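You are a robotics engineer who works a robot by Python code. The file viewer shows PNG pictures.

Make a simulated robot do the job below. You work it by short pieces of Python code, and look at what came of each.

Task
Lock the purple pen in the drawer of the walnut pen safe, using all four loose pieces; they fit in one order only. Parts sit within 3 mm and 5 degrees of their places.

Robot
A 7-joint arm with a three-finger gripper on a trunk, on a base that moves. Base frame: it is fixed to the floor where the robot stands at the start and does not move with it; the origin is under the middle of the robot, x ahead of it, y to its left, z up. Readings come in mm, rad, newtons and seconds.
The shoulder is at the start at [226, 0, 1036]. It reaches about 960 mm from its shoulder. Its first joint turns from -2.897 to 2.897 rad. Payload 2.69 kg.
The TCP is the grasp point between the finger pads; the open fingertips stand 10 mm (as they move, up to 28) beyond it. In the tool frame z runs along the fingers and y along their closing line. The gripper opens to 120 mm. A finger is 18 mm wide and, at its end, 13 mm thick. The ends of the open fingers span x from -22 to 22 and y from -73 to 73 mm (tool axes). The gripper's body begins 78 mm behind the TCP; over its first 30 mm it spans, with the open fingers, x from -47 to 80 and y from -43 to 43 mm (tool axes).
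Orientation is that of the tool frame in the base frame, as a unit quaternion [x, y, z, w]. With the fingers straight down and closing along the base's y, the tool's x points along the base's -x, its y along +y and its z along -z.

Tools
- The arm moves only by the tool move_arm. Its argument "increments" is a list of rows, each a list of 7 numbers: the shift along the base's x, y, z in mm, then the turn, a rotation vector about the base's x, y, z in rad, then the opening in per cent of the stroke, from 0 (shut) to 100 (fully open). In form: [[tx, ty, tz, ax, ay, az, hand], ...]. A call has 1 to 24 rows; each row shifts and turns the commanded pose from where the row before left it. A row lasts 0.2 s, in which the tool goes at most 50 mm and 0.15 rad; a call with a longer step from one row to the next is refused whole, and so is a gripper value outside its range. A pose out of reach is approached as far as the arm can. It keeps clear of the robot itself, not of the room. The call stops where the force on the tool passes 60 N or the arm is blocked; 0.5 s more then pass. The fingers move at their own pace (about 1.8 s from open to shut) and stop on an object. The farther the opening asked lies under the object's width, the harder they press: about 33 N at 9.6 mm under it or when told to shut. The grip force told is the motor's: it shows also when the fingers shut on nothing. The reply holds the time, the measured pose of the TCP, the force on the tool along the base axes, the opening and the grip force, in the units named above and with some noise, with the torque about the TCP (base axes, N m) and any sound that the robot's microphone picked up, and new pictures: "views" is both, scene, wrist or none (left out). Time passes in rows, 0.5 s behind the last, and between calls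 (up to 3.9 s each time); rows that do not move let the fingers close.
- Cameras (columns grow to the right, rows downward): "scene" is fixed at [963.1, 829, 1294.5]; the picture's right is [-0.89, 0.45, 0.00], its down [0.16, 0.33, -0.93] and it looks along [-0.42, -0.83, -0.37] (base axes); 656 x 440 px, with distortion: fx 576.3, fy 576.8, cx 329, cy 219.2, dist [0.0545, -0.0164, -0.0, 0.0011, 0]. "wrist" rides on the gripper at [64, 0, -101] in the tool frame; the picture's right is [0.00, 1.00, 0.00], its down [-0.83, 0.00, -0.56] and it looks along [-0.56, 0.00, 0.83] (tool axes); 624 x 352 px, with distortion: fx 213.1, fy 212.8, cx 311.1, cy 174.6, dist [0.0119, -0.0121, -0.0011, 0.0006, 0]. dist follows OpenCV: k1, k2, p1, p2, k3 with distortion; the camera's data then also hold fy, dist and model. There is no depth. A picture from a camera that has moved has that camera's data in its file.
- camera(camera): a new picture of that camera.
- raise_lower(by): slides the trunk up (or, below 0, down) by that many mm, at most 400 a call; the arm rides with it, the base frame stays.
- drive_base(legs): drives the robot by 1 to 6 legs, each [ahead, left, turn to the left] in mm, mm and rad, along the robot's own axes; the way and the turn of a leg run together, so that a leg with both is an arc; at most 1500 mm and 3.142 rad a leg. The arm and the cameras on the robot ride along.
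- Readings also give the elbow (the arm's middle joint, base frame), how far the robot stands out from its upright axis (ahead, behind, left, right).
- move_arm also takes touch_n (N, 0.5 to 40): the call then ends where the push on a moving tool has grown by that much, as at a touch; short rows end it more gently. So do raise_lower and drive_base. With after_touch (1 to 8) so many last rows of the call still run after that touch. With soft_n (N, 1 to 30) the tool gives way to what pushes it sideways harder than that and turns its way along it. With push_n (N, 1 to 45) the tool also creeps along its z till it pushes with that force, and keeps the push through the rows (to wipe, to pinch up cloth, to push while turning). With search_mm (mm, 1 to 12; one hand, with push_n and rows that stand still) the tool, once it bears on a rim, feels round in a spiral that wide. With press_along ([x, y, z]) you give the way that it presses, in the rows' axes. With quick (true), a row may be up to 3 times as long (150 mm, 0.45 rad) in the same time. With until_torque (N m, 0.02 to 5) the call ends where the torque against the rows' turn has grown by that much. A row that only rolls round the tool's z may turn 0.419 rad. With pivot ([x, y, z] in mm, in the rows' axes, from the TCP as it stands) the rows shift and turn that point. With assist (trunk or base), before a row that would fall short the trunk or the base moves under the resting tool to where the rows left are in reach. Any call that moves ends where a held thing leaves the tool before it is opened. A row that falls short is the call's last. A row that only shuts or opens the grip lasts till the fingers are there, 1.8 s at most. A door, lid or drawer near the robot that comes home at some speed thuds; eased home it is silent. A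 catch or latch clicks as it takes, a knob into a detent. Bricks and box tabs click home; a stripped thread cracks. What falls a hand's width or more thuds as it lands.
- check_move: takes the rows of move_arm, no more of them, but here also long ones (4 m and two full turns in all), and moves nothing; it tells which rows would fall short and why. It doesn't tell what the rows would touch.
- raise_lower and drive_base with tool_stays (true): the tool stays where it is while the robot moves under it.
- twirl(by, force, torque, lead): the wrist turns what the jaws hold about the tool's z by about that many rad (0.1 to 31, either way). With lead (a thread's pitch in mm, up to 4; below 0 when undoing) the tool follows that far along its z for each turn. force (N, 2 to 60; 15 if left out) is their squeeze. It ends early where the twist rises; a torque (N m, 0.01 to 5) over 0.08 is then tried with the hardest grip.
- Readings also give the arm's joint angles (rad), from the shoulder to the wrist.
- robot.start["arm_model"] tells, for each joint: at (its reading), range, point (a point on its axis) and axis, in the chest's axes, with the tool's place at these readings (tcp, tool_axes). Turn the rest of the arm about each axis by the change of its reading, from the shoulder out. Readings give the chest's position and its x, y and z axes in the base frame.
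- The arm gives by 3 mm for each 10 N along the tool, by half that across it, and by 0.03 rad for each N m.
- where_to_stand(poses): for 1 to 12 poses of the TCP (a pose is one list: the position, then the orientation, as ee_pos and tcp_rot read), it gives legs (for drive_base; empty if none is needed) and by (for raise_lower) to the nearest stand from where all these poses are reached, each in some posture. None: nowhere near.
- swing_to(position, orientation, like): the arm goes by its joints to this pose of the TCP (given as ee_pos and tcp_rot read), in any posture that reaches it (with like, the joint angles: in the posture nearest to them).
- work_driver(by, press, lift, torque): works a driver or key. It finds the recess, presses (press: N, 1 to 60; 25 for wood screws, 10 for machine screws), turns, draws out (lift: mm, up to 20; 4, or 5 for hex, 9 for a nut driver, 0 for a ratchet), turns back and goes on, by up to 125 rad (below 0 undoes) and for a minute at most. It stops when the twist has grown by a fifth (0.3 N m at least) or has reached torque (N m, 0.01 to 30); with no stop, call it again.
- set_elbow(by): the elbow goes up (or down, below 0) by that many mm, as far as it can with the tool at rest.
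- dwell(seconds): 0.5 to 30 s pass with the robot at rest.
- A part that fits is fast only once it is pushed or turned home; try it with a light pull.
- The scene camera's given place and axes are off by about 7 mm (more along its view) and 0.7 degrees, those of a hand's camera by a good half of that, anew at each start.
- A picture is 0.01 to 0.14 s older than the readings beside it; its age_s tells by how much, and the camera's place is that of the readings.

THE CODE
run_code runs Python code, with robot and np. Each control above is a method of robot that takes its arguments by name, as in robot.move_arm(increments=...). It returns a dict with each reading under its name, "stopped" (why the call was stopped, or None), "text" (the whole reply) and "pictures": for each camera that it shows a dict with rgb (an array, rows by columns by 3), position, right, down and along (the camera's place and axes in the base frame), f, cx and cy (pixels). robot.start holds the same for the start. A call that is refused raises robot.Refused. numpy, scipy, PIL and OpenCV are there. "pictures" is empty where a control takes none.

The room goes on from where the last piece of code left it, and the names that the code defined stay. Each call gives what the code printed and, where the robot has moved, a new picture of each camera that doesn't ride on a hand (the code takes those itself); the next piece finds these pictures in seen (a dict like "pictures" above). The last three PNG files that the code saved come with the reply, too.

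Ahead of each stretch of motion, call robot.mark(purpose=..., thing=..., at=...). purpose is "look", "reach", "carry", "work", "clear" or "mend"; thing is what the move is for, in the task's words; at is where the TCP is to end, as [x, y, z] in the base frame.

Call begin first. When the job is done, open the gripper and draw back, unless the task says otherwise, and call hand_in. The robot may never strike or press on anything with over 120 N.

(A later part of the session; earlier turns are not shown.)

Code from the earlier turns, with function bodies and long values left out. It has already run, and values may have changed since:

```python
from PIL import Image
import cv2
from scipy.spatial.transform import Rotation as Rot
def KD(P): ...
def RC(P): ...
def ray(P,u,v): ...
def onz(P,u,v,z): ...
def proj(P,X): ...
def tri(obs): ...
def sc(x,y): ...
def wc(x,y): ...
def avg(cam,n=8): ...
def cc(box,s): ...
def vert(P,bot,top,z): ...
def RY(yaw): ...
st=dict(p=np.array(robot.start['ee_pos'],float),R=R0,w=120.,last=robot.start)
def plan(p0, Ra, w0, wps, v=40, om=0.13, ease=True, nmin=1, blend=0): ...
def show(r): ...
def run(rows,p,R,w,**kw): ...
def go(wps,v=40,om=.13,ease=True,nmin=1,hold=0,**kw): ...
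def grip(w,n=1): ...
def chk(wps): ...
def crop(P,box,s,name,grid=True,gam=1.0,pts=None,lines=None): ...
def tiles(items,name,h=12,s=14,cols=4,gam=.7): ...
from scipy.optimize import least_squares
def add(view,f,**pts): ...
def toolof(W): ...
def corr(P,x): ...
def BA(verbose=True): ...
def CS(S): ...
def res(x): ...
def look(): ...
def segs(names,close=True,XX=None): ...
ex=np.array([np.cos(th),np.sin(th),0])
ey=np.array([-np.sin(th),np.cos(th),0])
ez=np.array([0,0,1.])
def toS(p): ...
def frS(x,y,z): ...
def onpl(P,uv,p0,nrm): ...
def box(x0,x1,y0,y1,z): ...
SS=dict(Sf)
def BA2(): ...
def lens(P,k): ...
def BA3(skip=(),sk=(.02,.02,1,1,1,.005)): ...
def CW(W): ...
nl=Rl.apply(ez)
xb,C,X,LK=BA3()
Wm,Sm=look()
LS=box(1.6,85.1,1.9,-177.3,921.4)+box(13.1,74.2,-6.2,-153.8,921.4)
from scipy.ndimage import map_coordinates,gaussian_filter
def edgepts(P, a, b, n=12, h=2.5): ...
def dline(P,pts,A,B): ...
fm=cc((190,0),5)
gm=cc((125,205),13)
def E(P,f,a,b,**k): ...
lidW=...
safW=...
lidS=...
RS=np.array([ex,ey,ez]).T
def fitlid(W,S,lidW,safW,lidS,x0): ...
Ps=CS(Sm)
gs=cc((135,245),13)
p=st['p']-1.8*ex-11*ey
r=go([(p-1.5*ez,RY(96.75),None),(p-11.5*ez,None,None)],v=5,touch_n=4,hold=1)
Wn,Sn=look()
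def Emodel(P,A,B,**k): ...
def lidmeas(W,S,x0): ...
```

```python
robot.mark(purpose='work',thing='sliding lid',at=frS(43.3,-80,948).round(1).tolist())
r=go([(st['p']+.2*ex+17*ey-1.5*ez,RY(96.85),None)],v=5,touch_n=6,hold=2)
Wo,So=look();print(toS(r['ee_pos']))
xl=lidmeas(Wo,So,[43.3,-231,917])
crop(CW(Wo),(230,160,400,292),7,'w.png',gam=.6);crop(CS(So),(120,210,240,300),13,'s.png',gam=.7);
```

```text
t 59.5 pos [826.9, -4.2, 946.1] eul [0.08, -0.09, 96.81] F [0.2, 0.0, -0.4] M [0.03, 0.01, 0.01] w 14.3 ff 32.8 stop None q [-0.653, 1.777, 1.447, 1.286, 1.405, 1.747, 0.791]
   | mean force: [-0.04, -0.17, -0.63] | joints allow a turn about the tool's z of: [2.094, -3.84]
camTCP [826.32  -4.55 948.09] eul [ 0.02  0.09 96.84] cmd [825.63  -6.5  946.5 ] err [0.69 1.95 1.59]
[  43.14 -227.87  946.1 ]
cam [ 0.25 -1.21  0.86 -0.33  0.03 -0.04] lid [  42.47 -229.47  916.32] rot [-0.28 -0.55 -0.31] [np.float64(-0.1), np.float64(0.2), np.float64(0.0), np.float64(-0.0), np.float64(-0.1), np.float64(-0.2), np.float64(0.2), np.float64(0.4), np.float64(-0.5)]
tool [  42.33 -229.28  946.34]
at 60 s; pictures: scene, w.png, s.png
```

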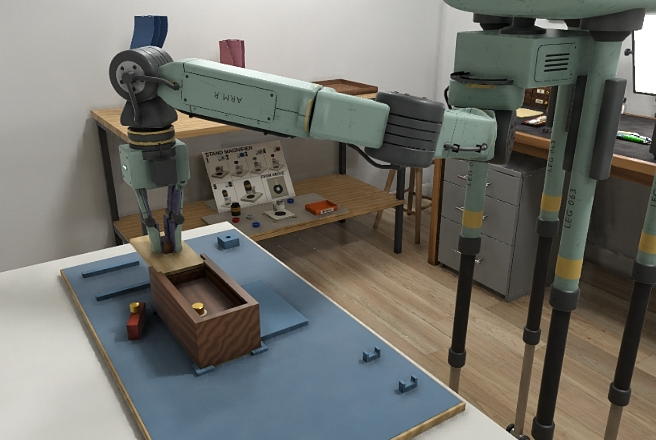

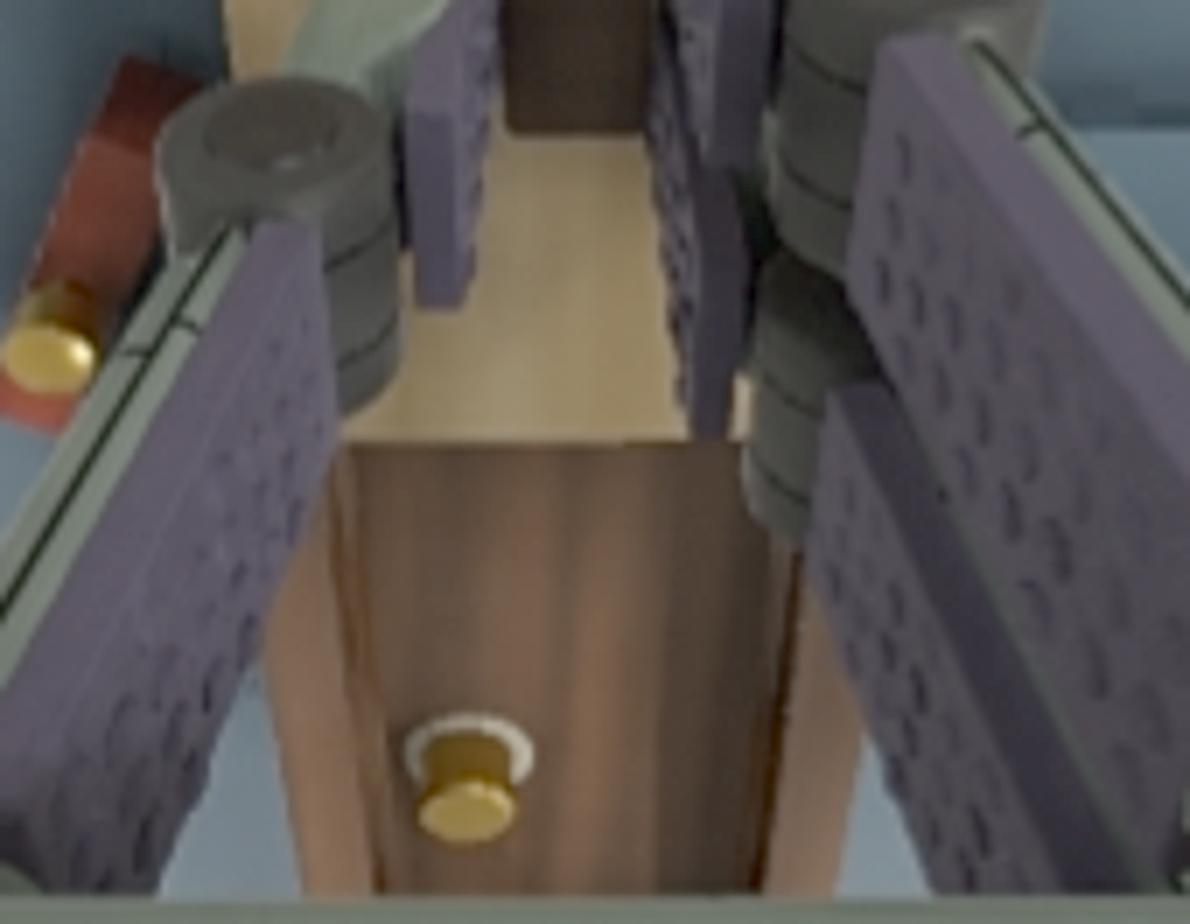

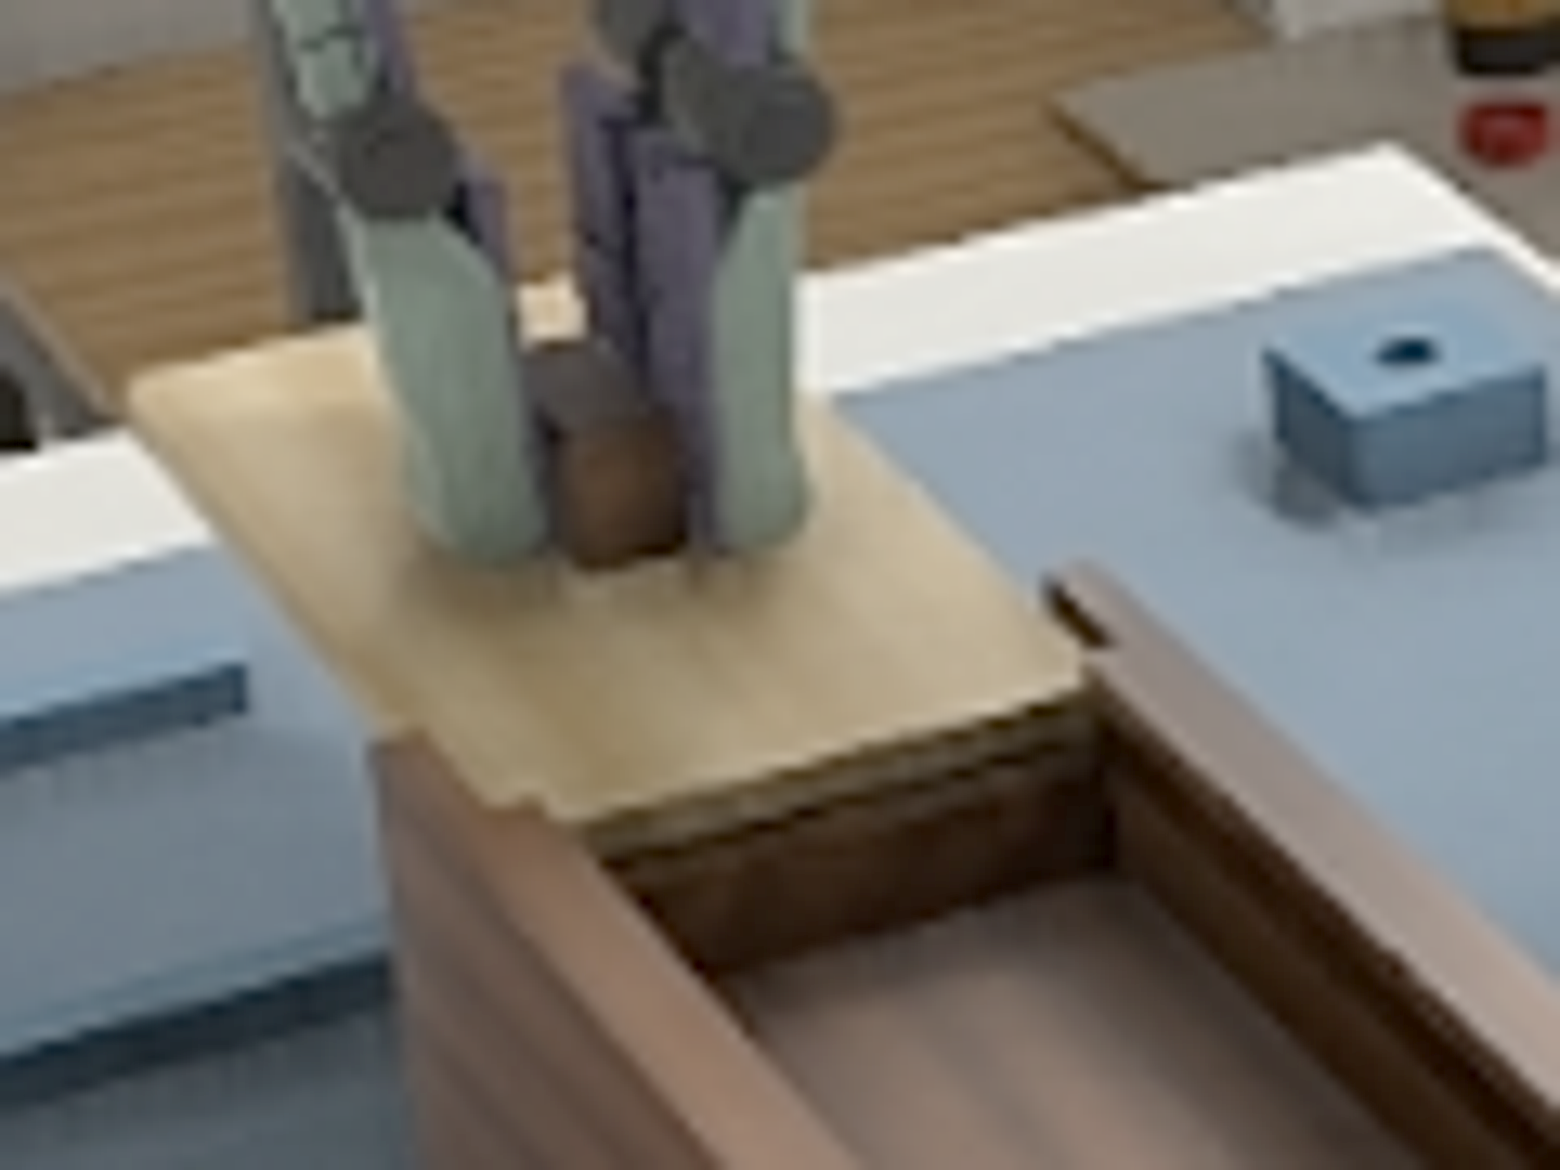

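```python
r=go([(st['p']+.5*ex+153*ey,RY(96.95),None)],v=7.5,touch_n=8)
Wp,Sp=look();print(toS(r['ee_pos']))
crop(CW(Wp),(190,0,440,292),5,'w.png',gam=.6);crop(CS(Sp),(135,235,275,340),11,'s.png',gam=.7);
```

```text
t 66.2 pos [809.4, 144.3, 946.7] eul [0.17, 0.15, 96.97] F [-0.1, -5.9, -3.4] M [-0.12, 0.12, 0.16] w 14.3 ff 33.1 stop None q [-0.901, 1.766, 1.433, 1.285, 1.415, 1.758, 1.04]
   | joints allow a turn about the tool's z of: [1.92, -4.189]
camTCP [810.13 143.64 947.23] eul [ 0.15  0.24 97.02] cmd [807.48 145.42 946.5 ] err [ 2.65 -1.79  0.73]
[ 43.87 -78.35 946.7 ]
at 66 s; pictures: scene, w.png, s.png
```

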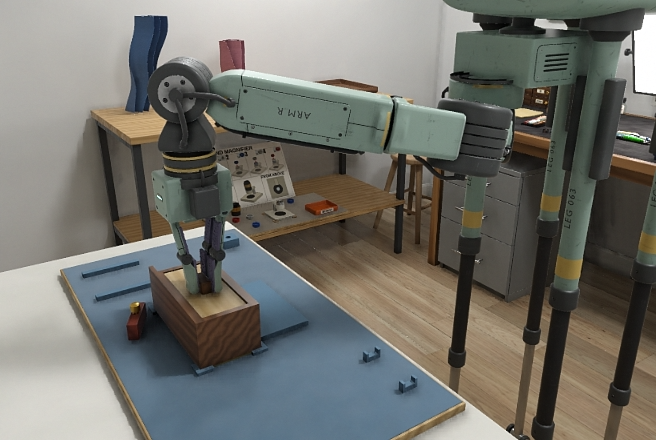

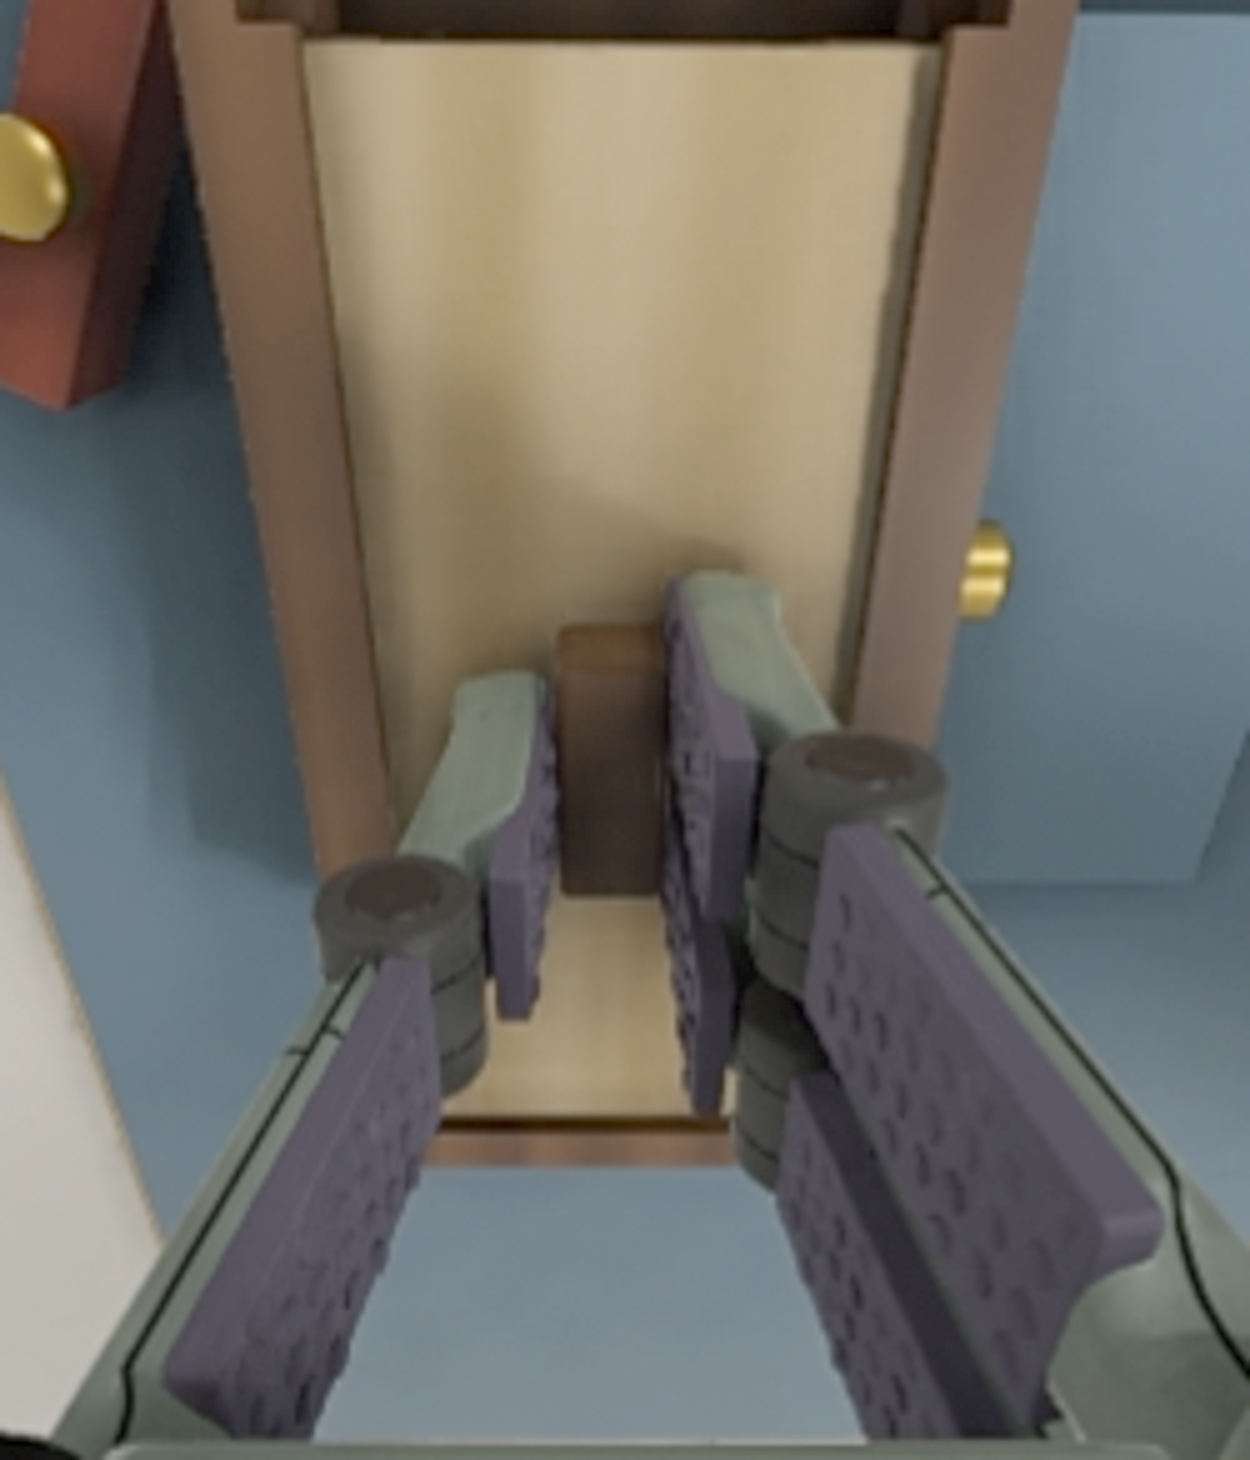

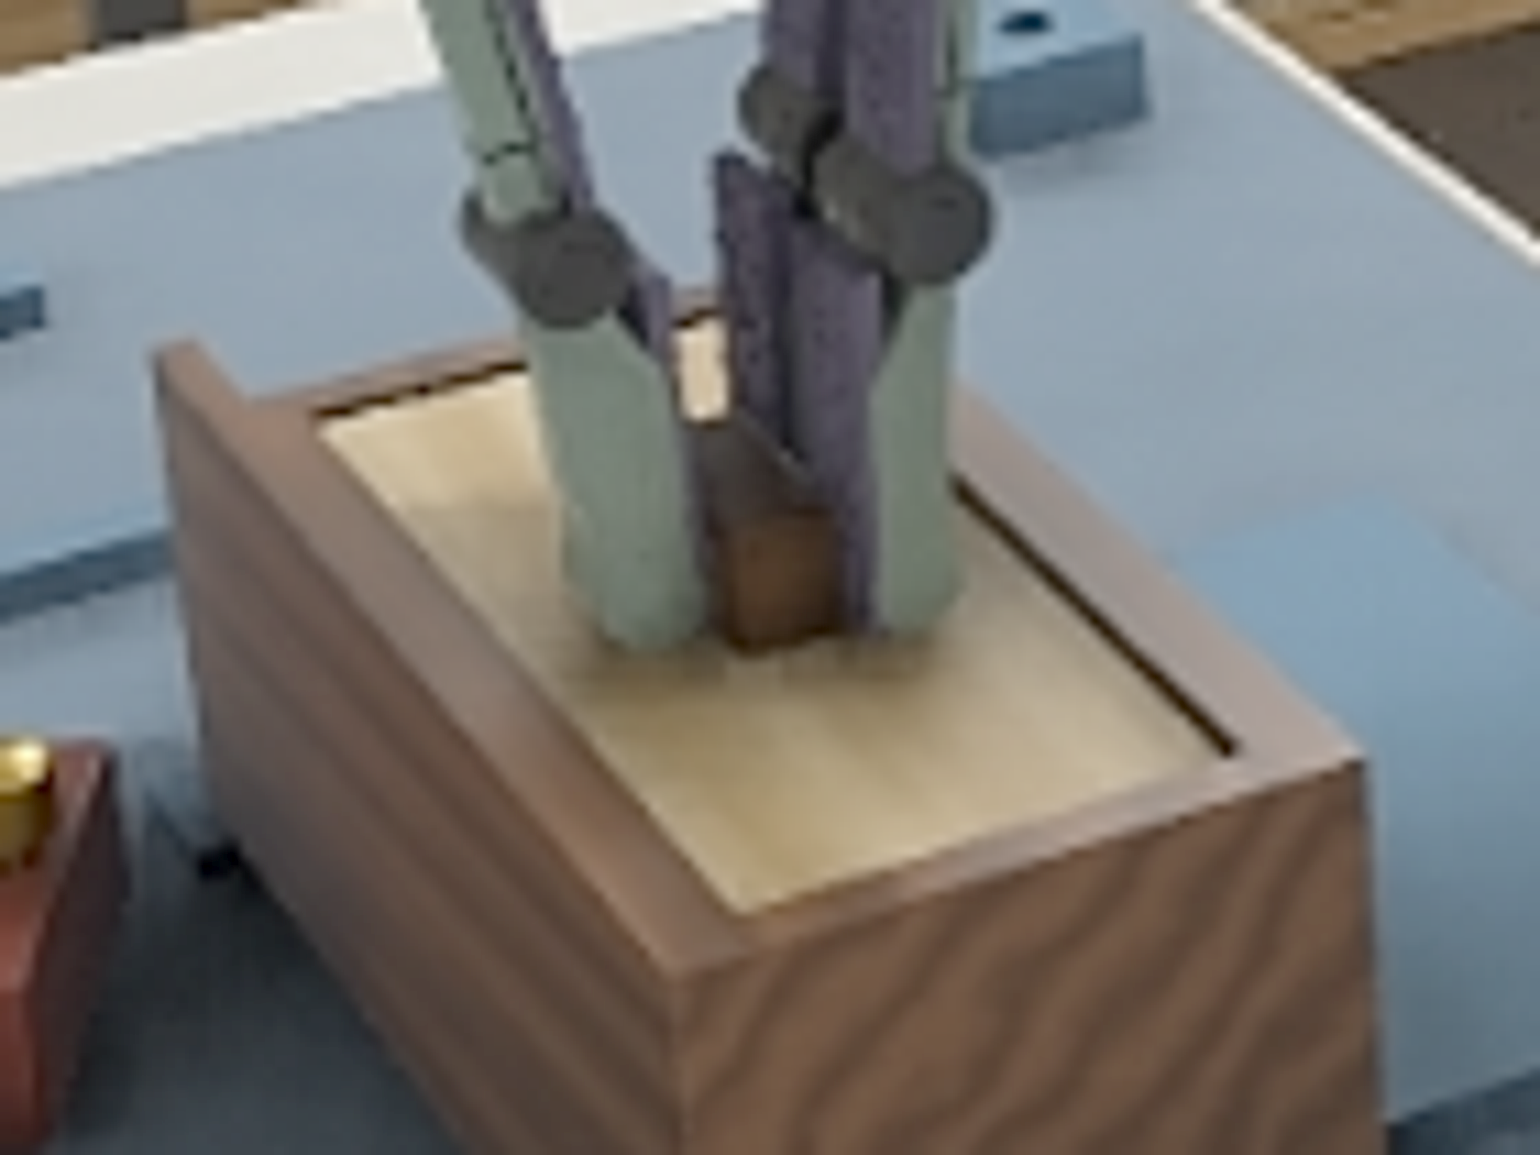

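```python
kk=X['kk'].copy()
robot.mark(purpose='clear',thing='sliding lid',at=(st['p']+28*ez).round(1).tolist())
r=grip(24,1)
robot.mark(purpose='reach',thing='red key',at=(kk+18*ez).round(1).tolist())
r=go([(st['p']+26*ez-2*ey,None,None),(frS(110,-134,972),RY(175),None),(kk+[-1,-1,66],RY(182),None),(kk+[-1,-1,36],None,None)],v=18,hold=1)
Wq,Sq=look();print(toS(r['ee_pos']))
Image.fromarray(Wq['rgb']).resize((1872,1056),Image.BICUBIC).save('w.png');crop(CW(Wq),(250,80,380,190),10,'w2.png',gam=.6,pts=[kk]+[X[k] for k in('k1','k2','k3','k4')]);crop(CS(Sq),(100,245,270,350),9,'s.png',gam=.7);
```

```text
t 67.6 pos [809.6, 144.0, 946.2] eul [0.17, 0.15, 97.06] F [1.4, 0.2, 0.7] M [-0.01, 0.0, -0.01] w 24.0 ff 0.0 stop None q [-0.899, 1.766, 1.433, 1.283, 1.417, 1.758, 1.037]
   | mean force: [-0.2, -0.11, -0.07] | joints allow a turn about the tool's z of: [1.92, -4.189]
t 71.5 pos [889.7, 91.6, 924.3] eul [0.23, 0.11, -178.05] F [-0.2, 0.2, 0.5] M [-0.01, 0.03, -0.01] w 24.0 ff 0.1 stop None q [-0.59, 1.773, 1.571, 0.885, 1.41, 1.695, -0.339]
   | joints allow a turn about the tool's z of: [3.316, -2.618]
camTCP [890.4   92.77 925.19] eul [   0.26    0.19 -177.97] cmd [890.28  90.61 924.63] err [0.12 2.17 0.56]
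[ 117.14 -140.44  924.3 ]
at 72 s; pictures: scene, w.png, w2.png, s.png
```

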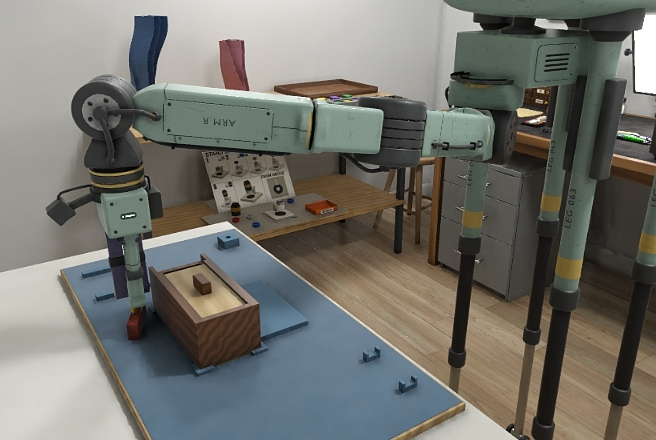

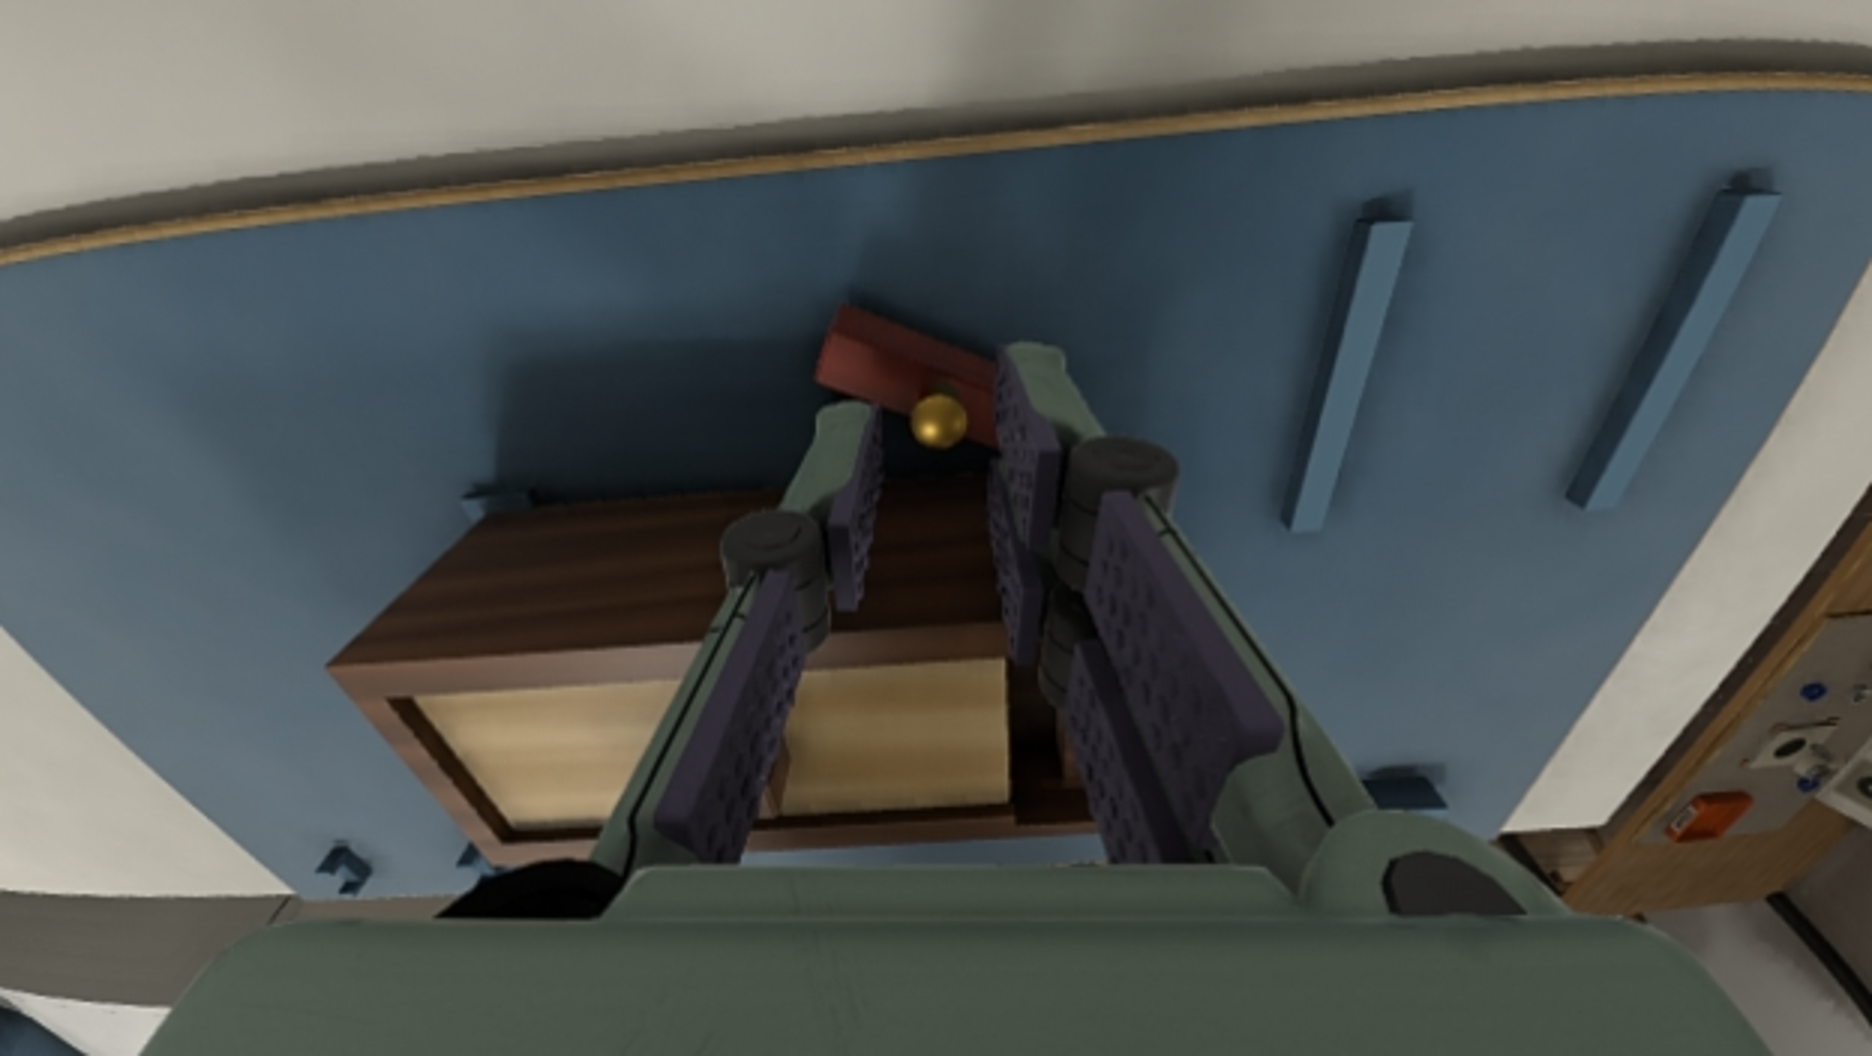

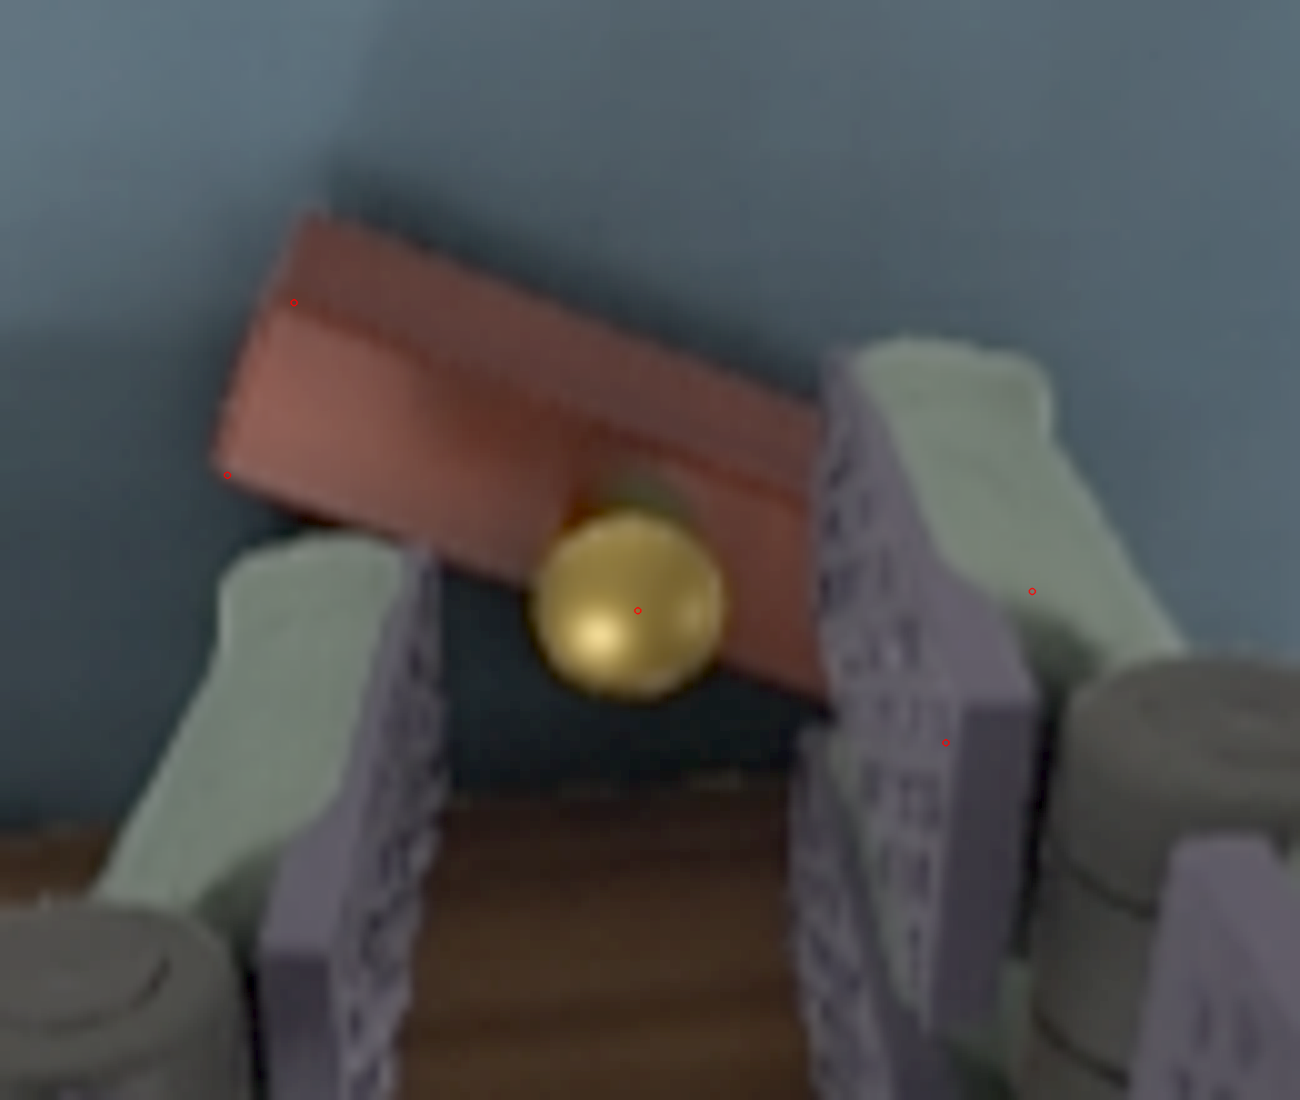

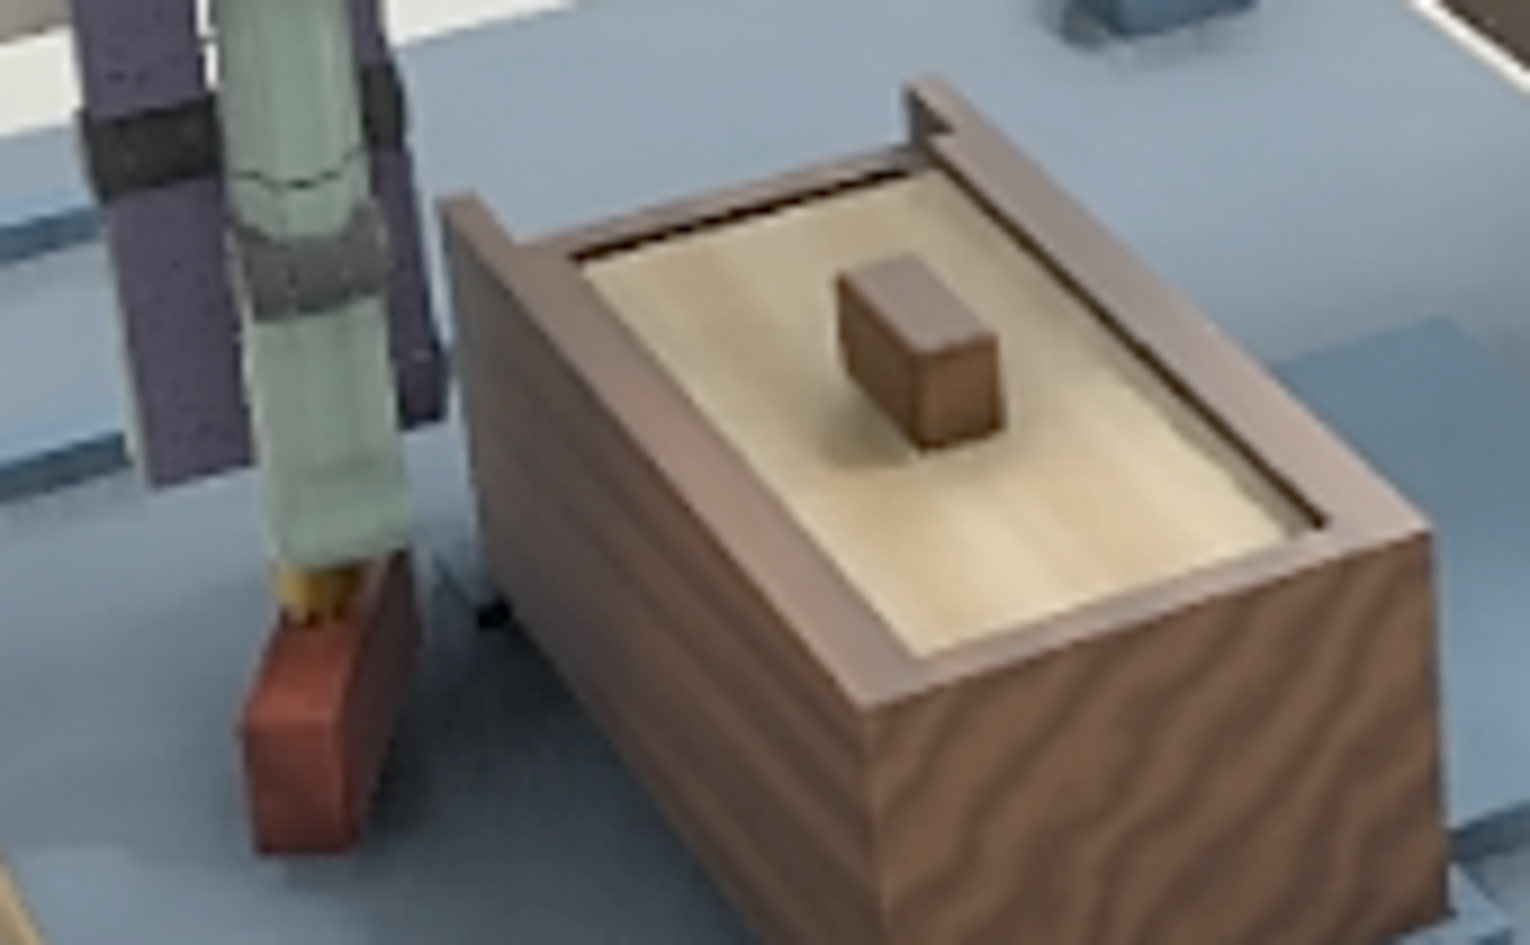

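```python
P=CW(Wq);f=cc((250,80),10);t,Rt=toolof(Wq);d=Rt.T@(onz(P,*f(628,602),889)-t);print(d)
r=go([(st['p']+st['R'].apply([np.clip(d[0],-2,2)*.8,0,19.6]),None,None)],v=9)
Wr,Sr=look();print(toS(r['ee_pos']))
t,Rt=toolof(Wr)
crop(CW(Wr),(250,80,380,190),10,'w2.png',gam=.6,pts=[t+Rt@[0,.4,16.2]]);crop(CS(Sr),(100,255,190,350),10,'s.png',gam=.7);
```

```text
[ 1.51  0.36 36.2 ]
t 72.6 pos [892.3, 92.4, 906.5] eul [0.23, 0.11, -178.05] F [1.0, -0.4, -0.3] M [0.02, -0.01, -0.01] w 24.0 ff 0.0 stop None q [-0.59, 1.749, 1.581, 0.89, 1.421, 1.67, -0.34]
   | joints allow a turn about the tool's z of: [3.316, -2.618]
camTCP [892.25  92.09 906.89] eul [   0.18    0.28 -177.95] cmd [891.49  90.65 905.03] err [0.76 1.44 1.86]
[ 119.82 -139.96  906.5 ]
at 73 s; pictures: scene, w2.png, s.png
```

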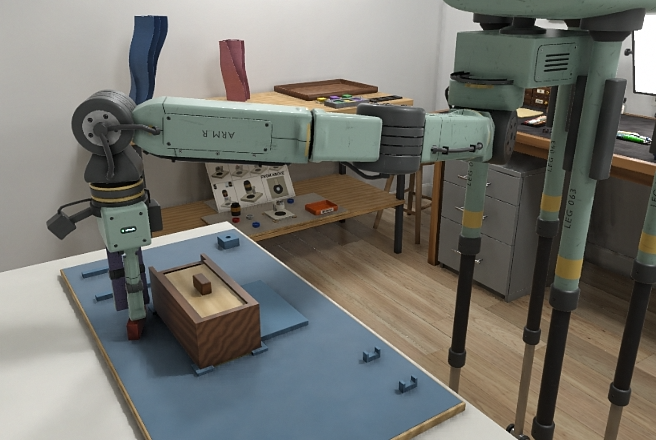

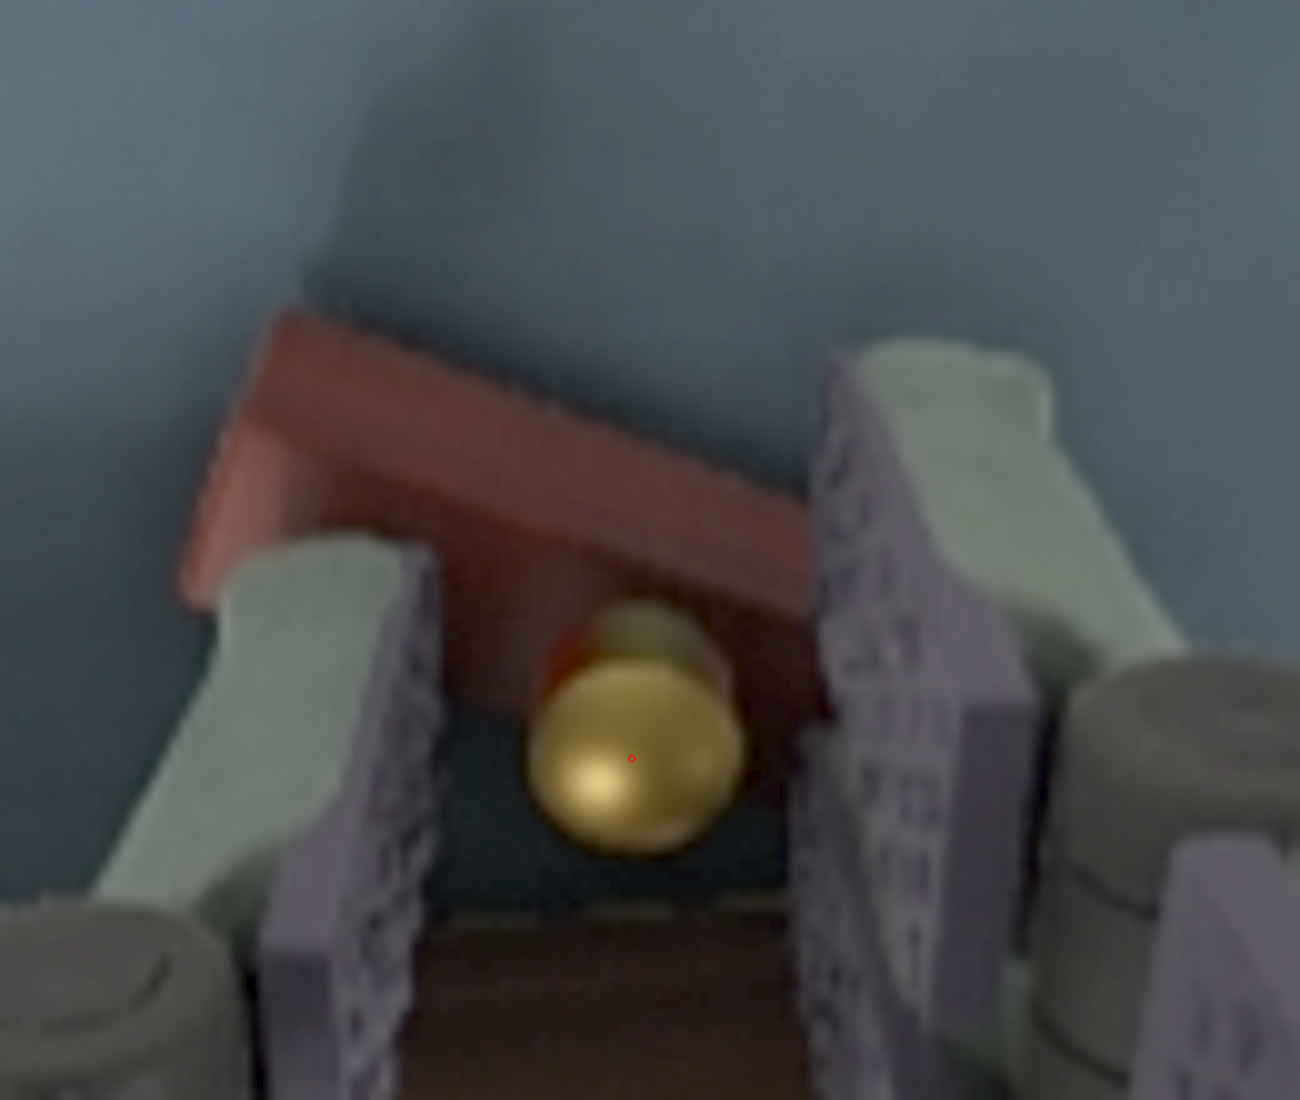

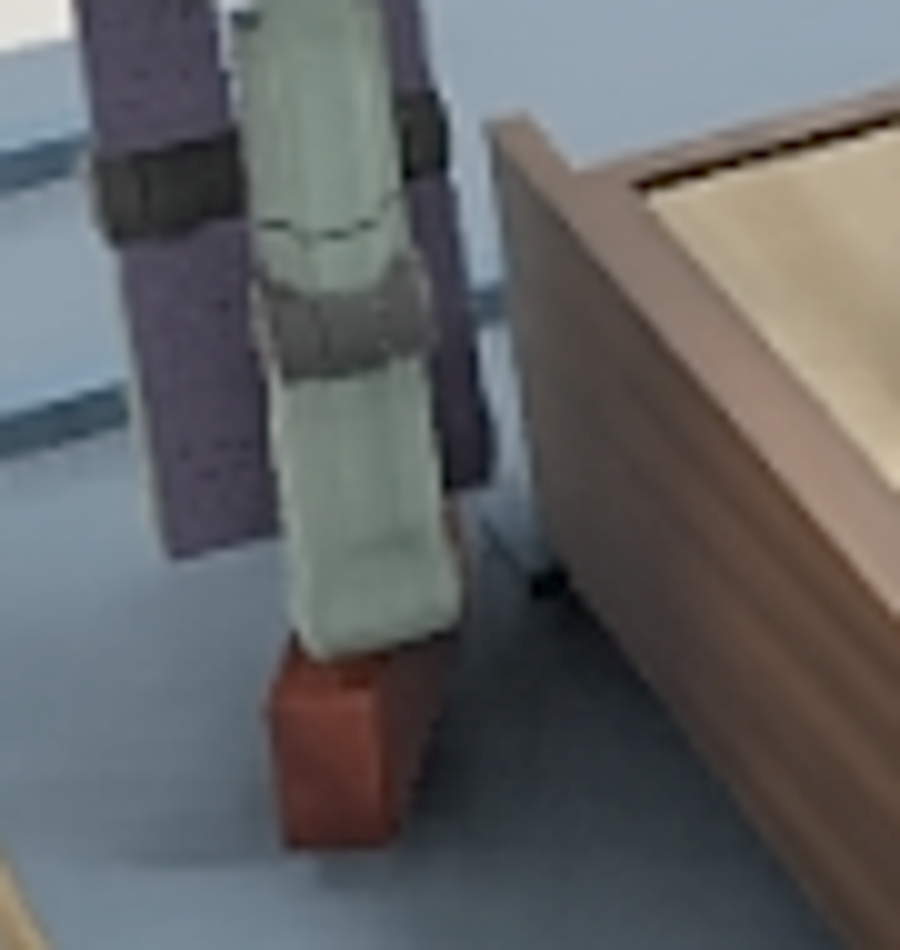

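```python
r=grip(4,2)
Ws,Ss=look()
if 10<r['width']<15:
    robot.mark(purpose='carry',thing='red key',at=frS(43.4,-161.2,953).round(1).tolist())
    r=go([(st['p']+[1,0,72],None,None),(frS(100,-146,992),RY(165),None),(frS(48,-161,993),RY(122),None),(frS(43,-162.3,987),RY(118.9),None),(frS(43,-162.3,973),None,None)],v=20,hold=1)
Wu,Su=look();print(toS(r['ee_pos']))
LS=box(1.4,85.1,1.9,-177.3,921.4)+box(12.7,74.2,-154.3,-168.9,910.9)
Image.fromarray(np.hstack([crop(Ws,(250,80,380,190),7,None,gam=.6),crop(Wu,(250,80,380,190),7,None,gam=.6)])).save('w.png')
crop(CW(Wu),(230,60,400,200),9,'w2.png',gam=.6,lines=LS);crop(CS(Su),(135,215,235,300),14,'s.png',gam=.7);
```

```text
t 73.8 pos [892.3, 92.3, 906.4] eul [0.23, 0.11, -178.05] F [-0.5, 0.5, -0.5] M [-0.01, -0.04, -0.03] w 11.9 ff 21.3 stop None q [-0.59, 1.749, 1.583, 0.89, 1.421, 1.67, -0.34]
   | mean force: [-0.03, 0.06, -0.02] | joints allow a turn about the tool's z of: [3.316, -2.618]
camTCP [892.25  91.91 906.69] eul [   0.18    0.28 -177.96] cmd [891.49  90.65 905.03] err [0.76 1.26 1.66]
t 77.3 pos [819.7, 62.8, 974.1] eul [0.39, 0.23, 118.92] F [-0.3, 0.9, 0.0] M [0.0, 0.01, -0.02] w 11.6 ff 20.5 stop None q [-0.764, 1.824, 1.436, 1.267, 1.36, 1.77, 0.524]
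   | joints allow a turn about the tool's z of: [2.443, -3.665]
camTCP [818.1   61.42 974.05] eul [  0.31   0.32 118.94] cmd [818.77  60.87 973.  ] err [-0.67  0.55  1.05]
[  44.16 -160.5   974.1 ]
at 77 s; pictures: scene, w.png, w2.png, s.png
```

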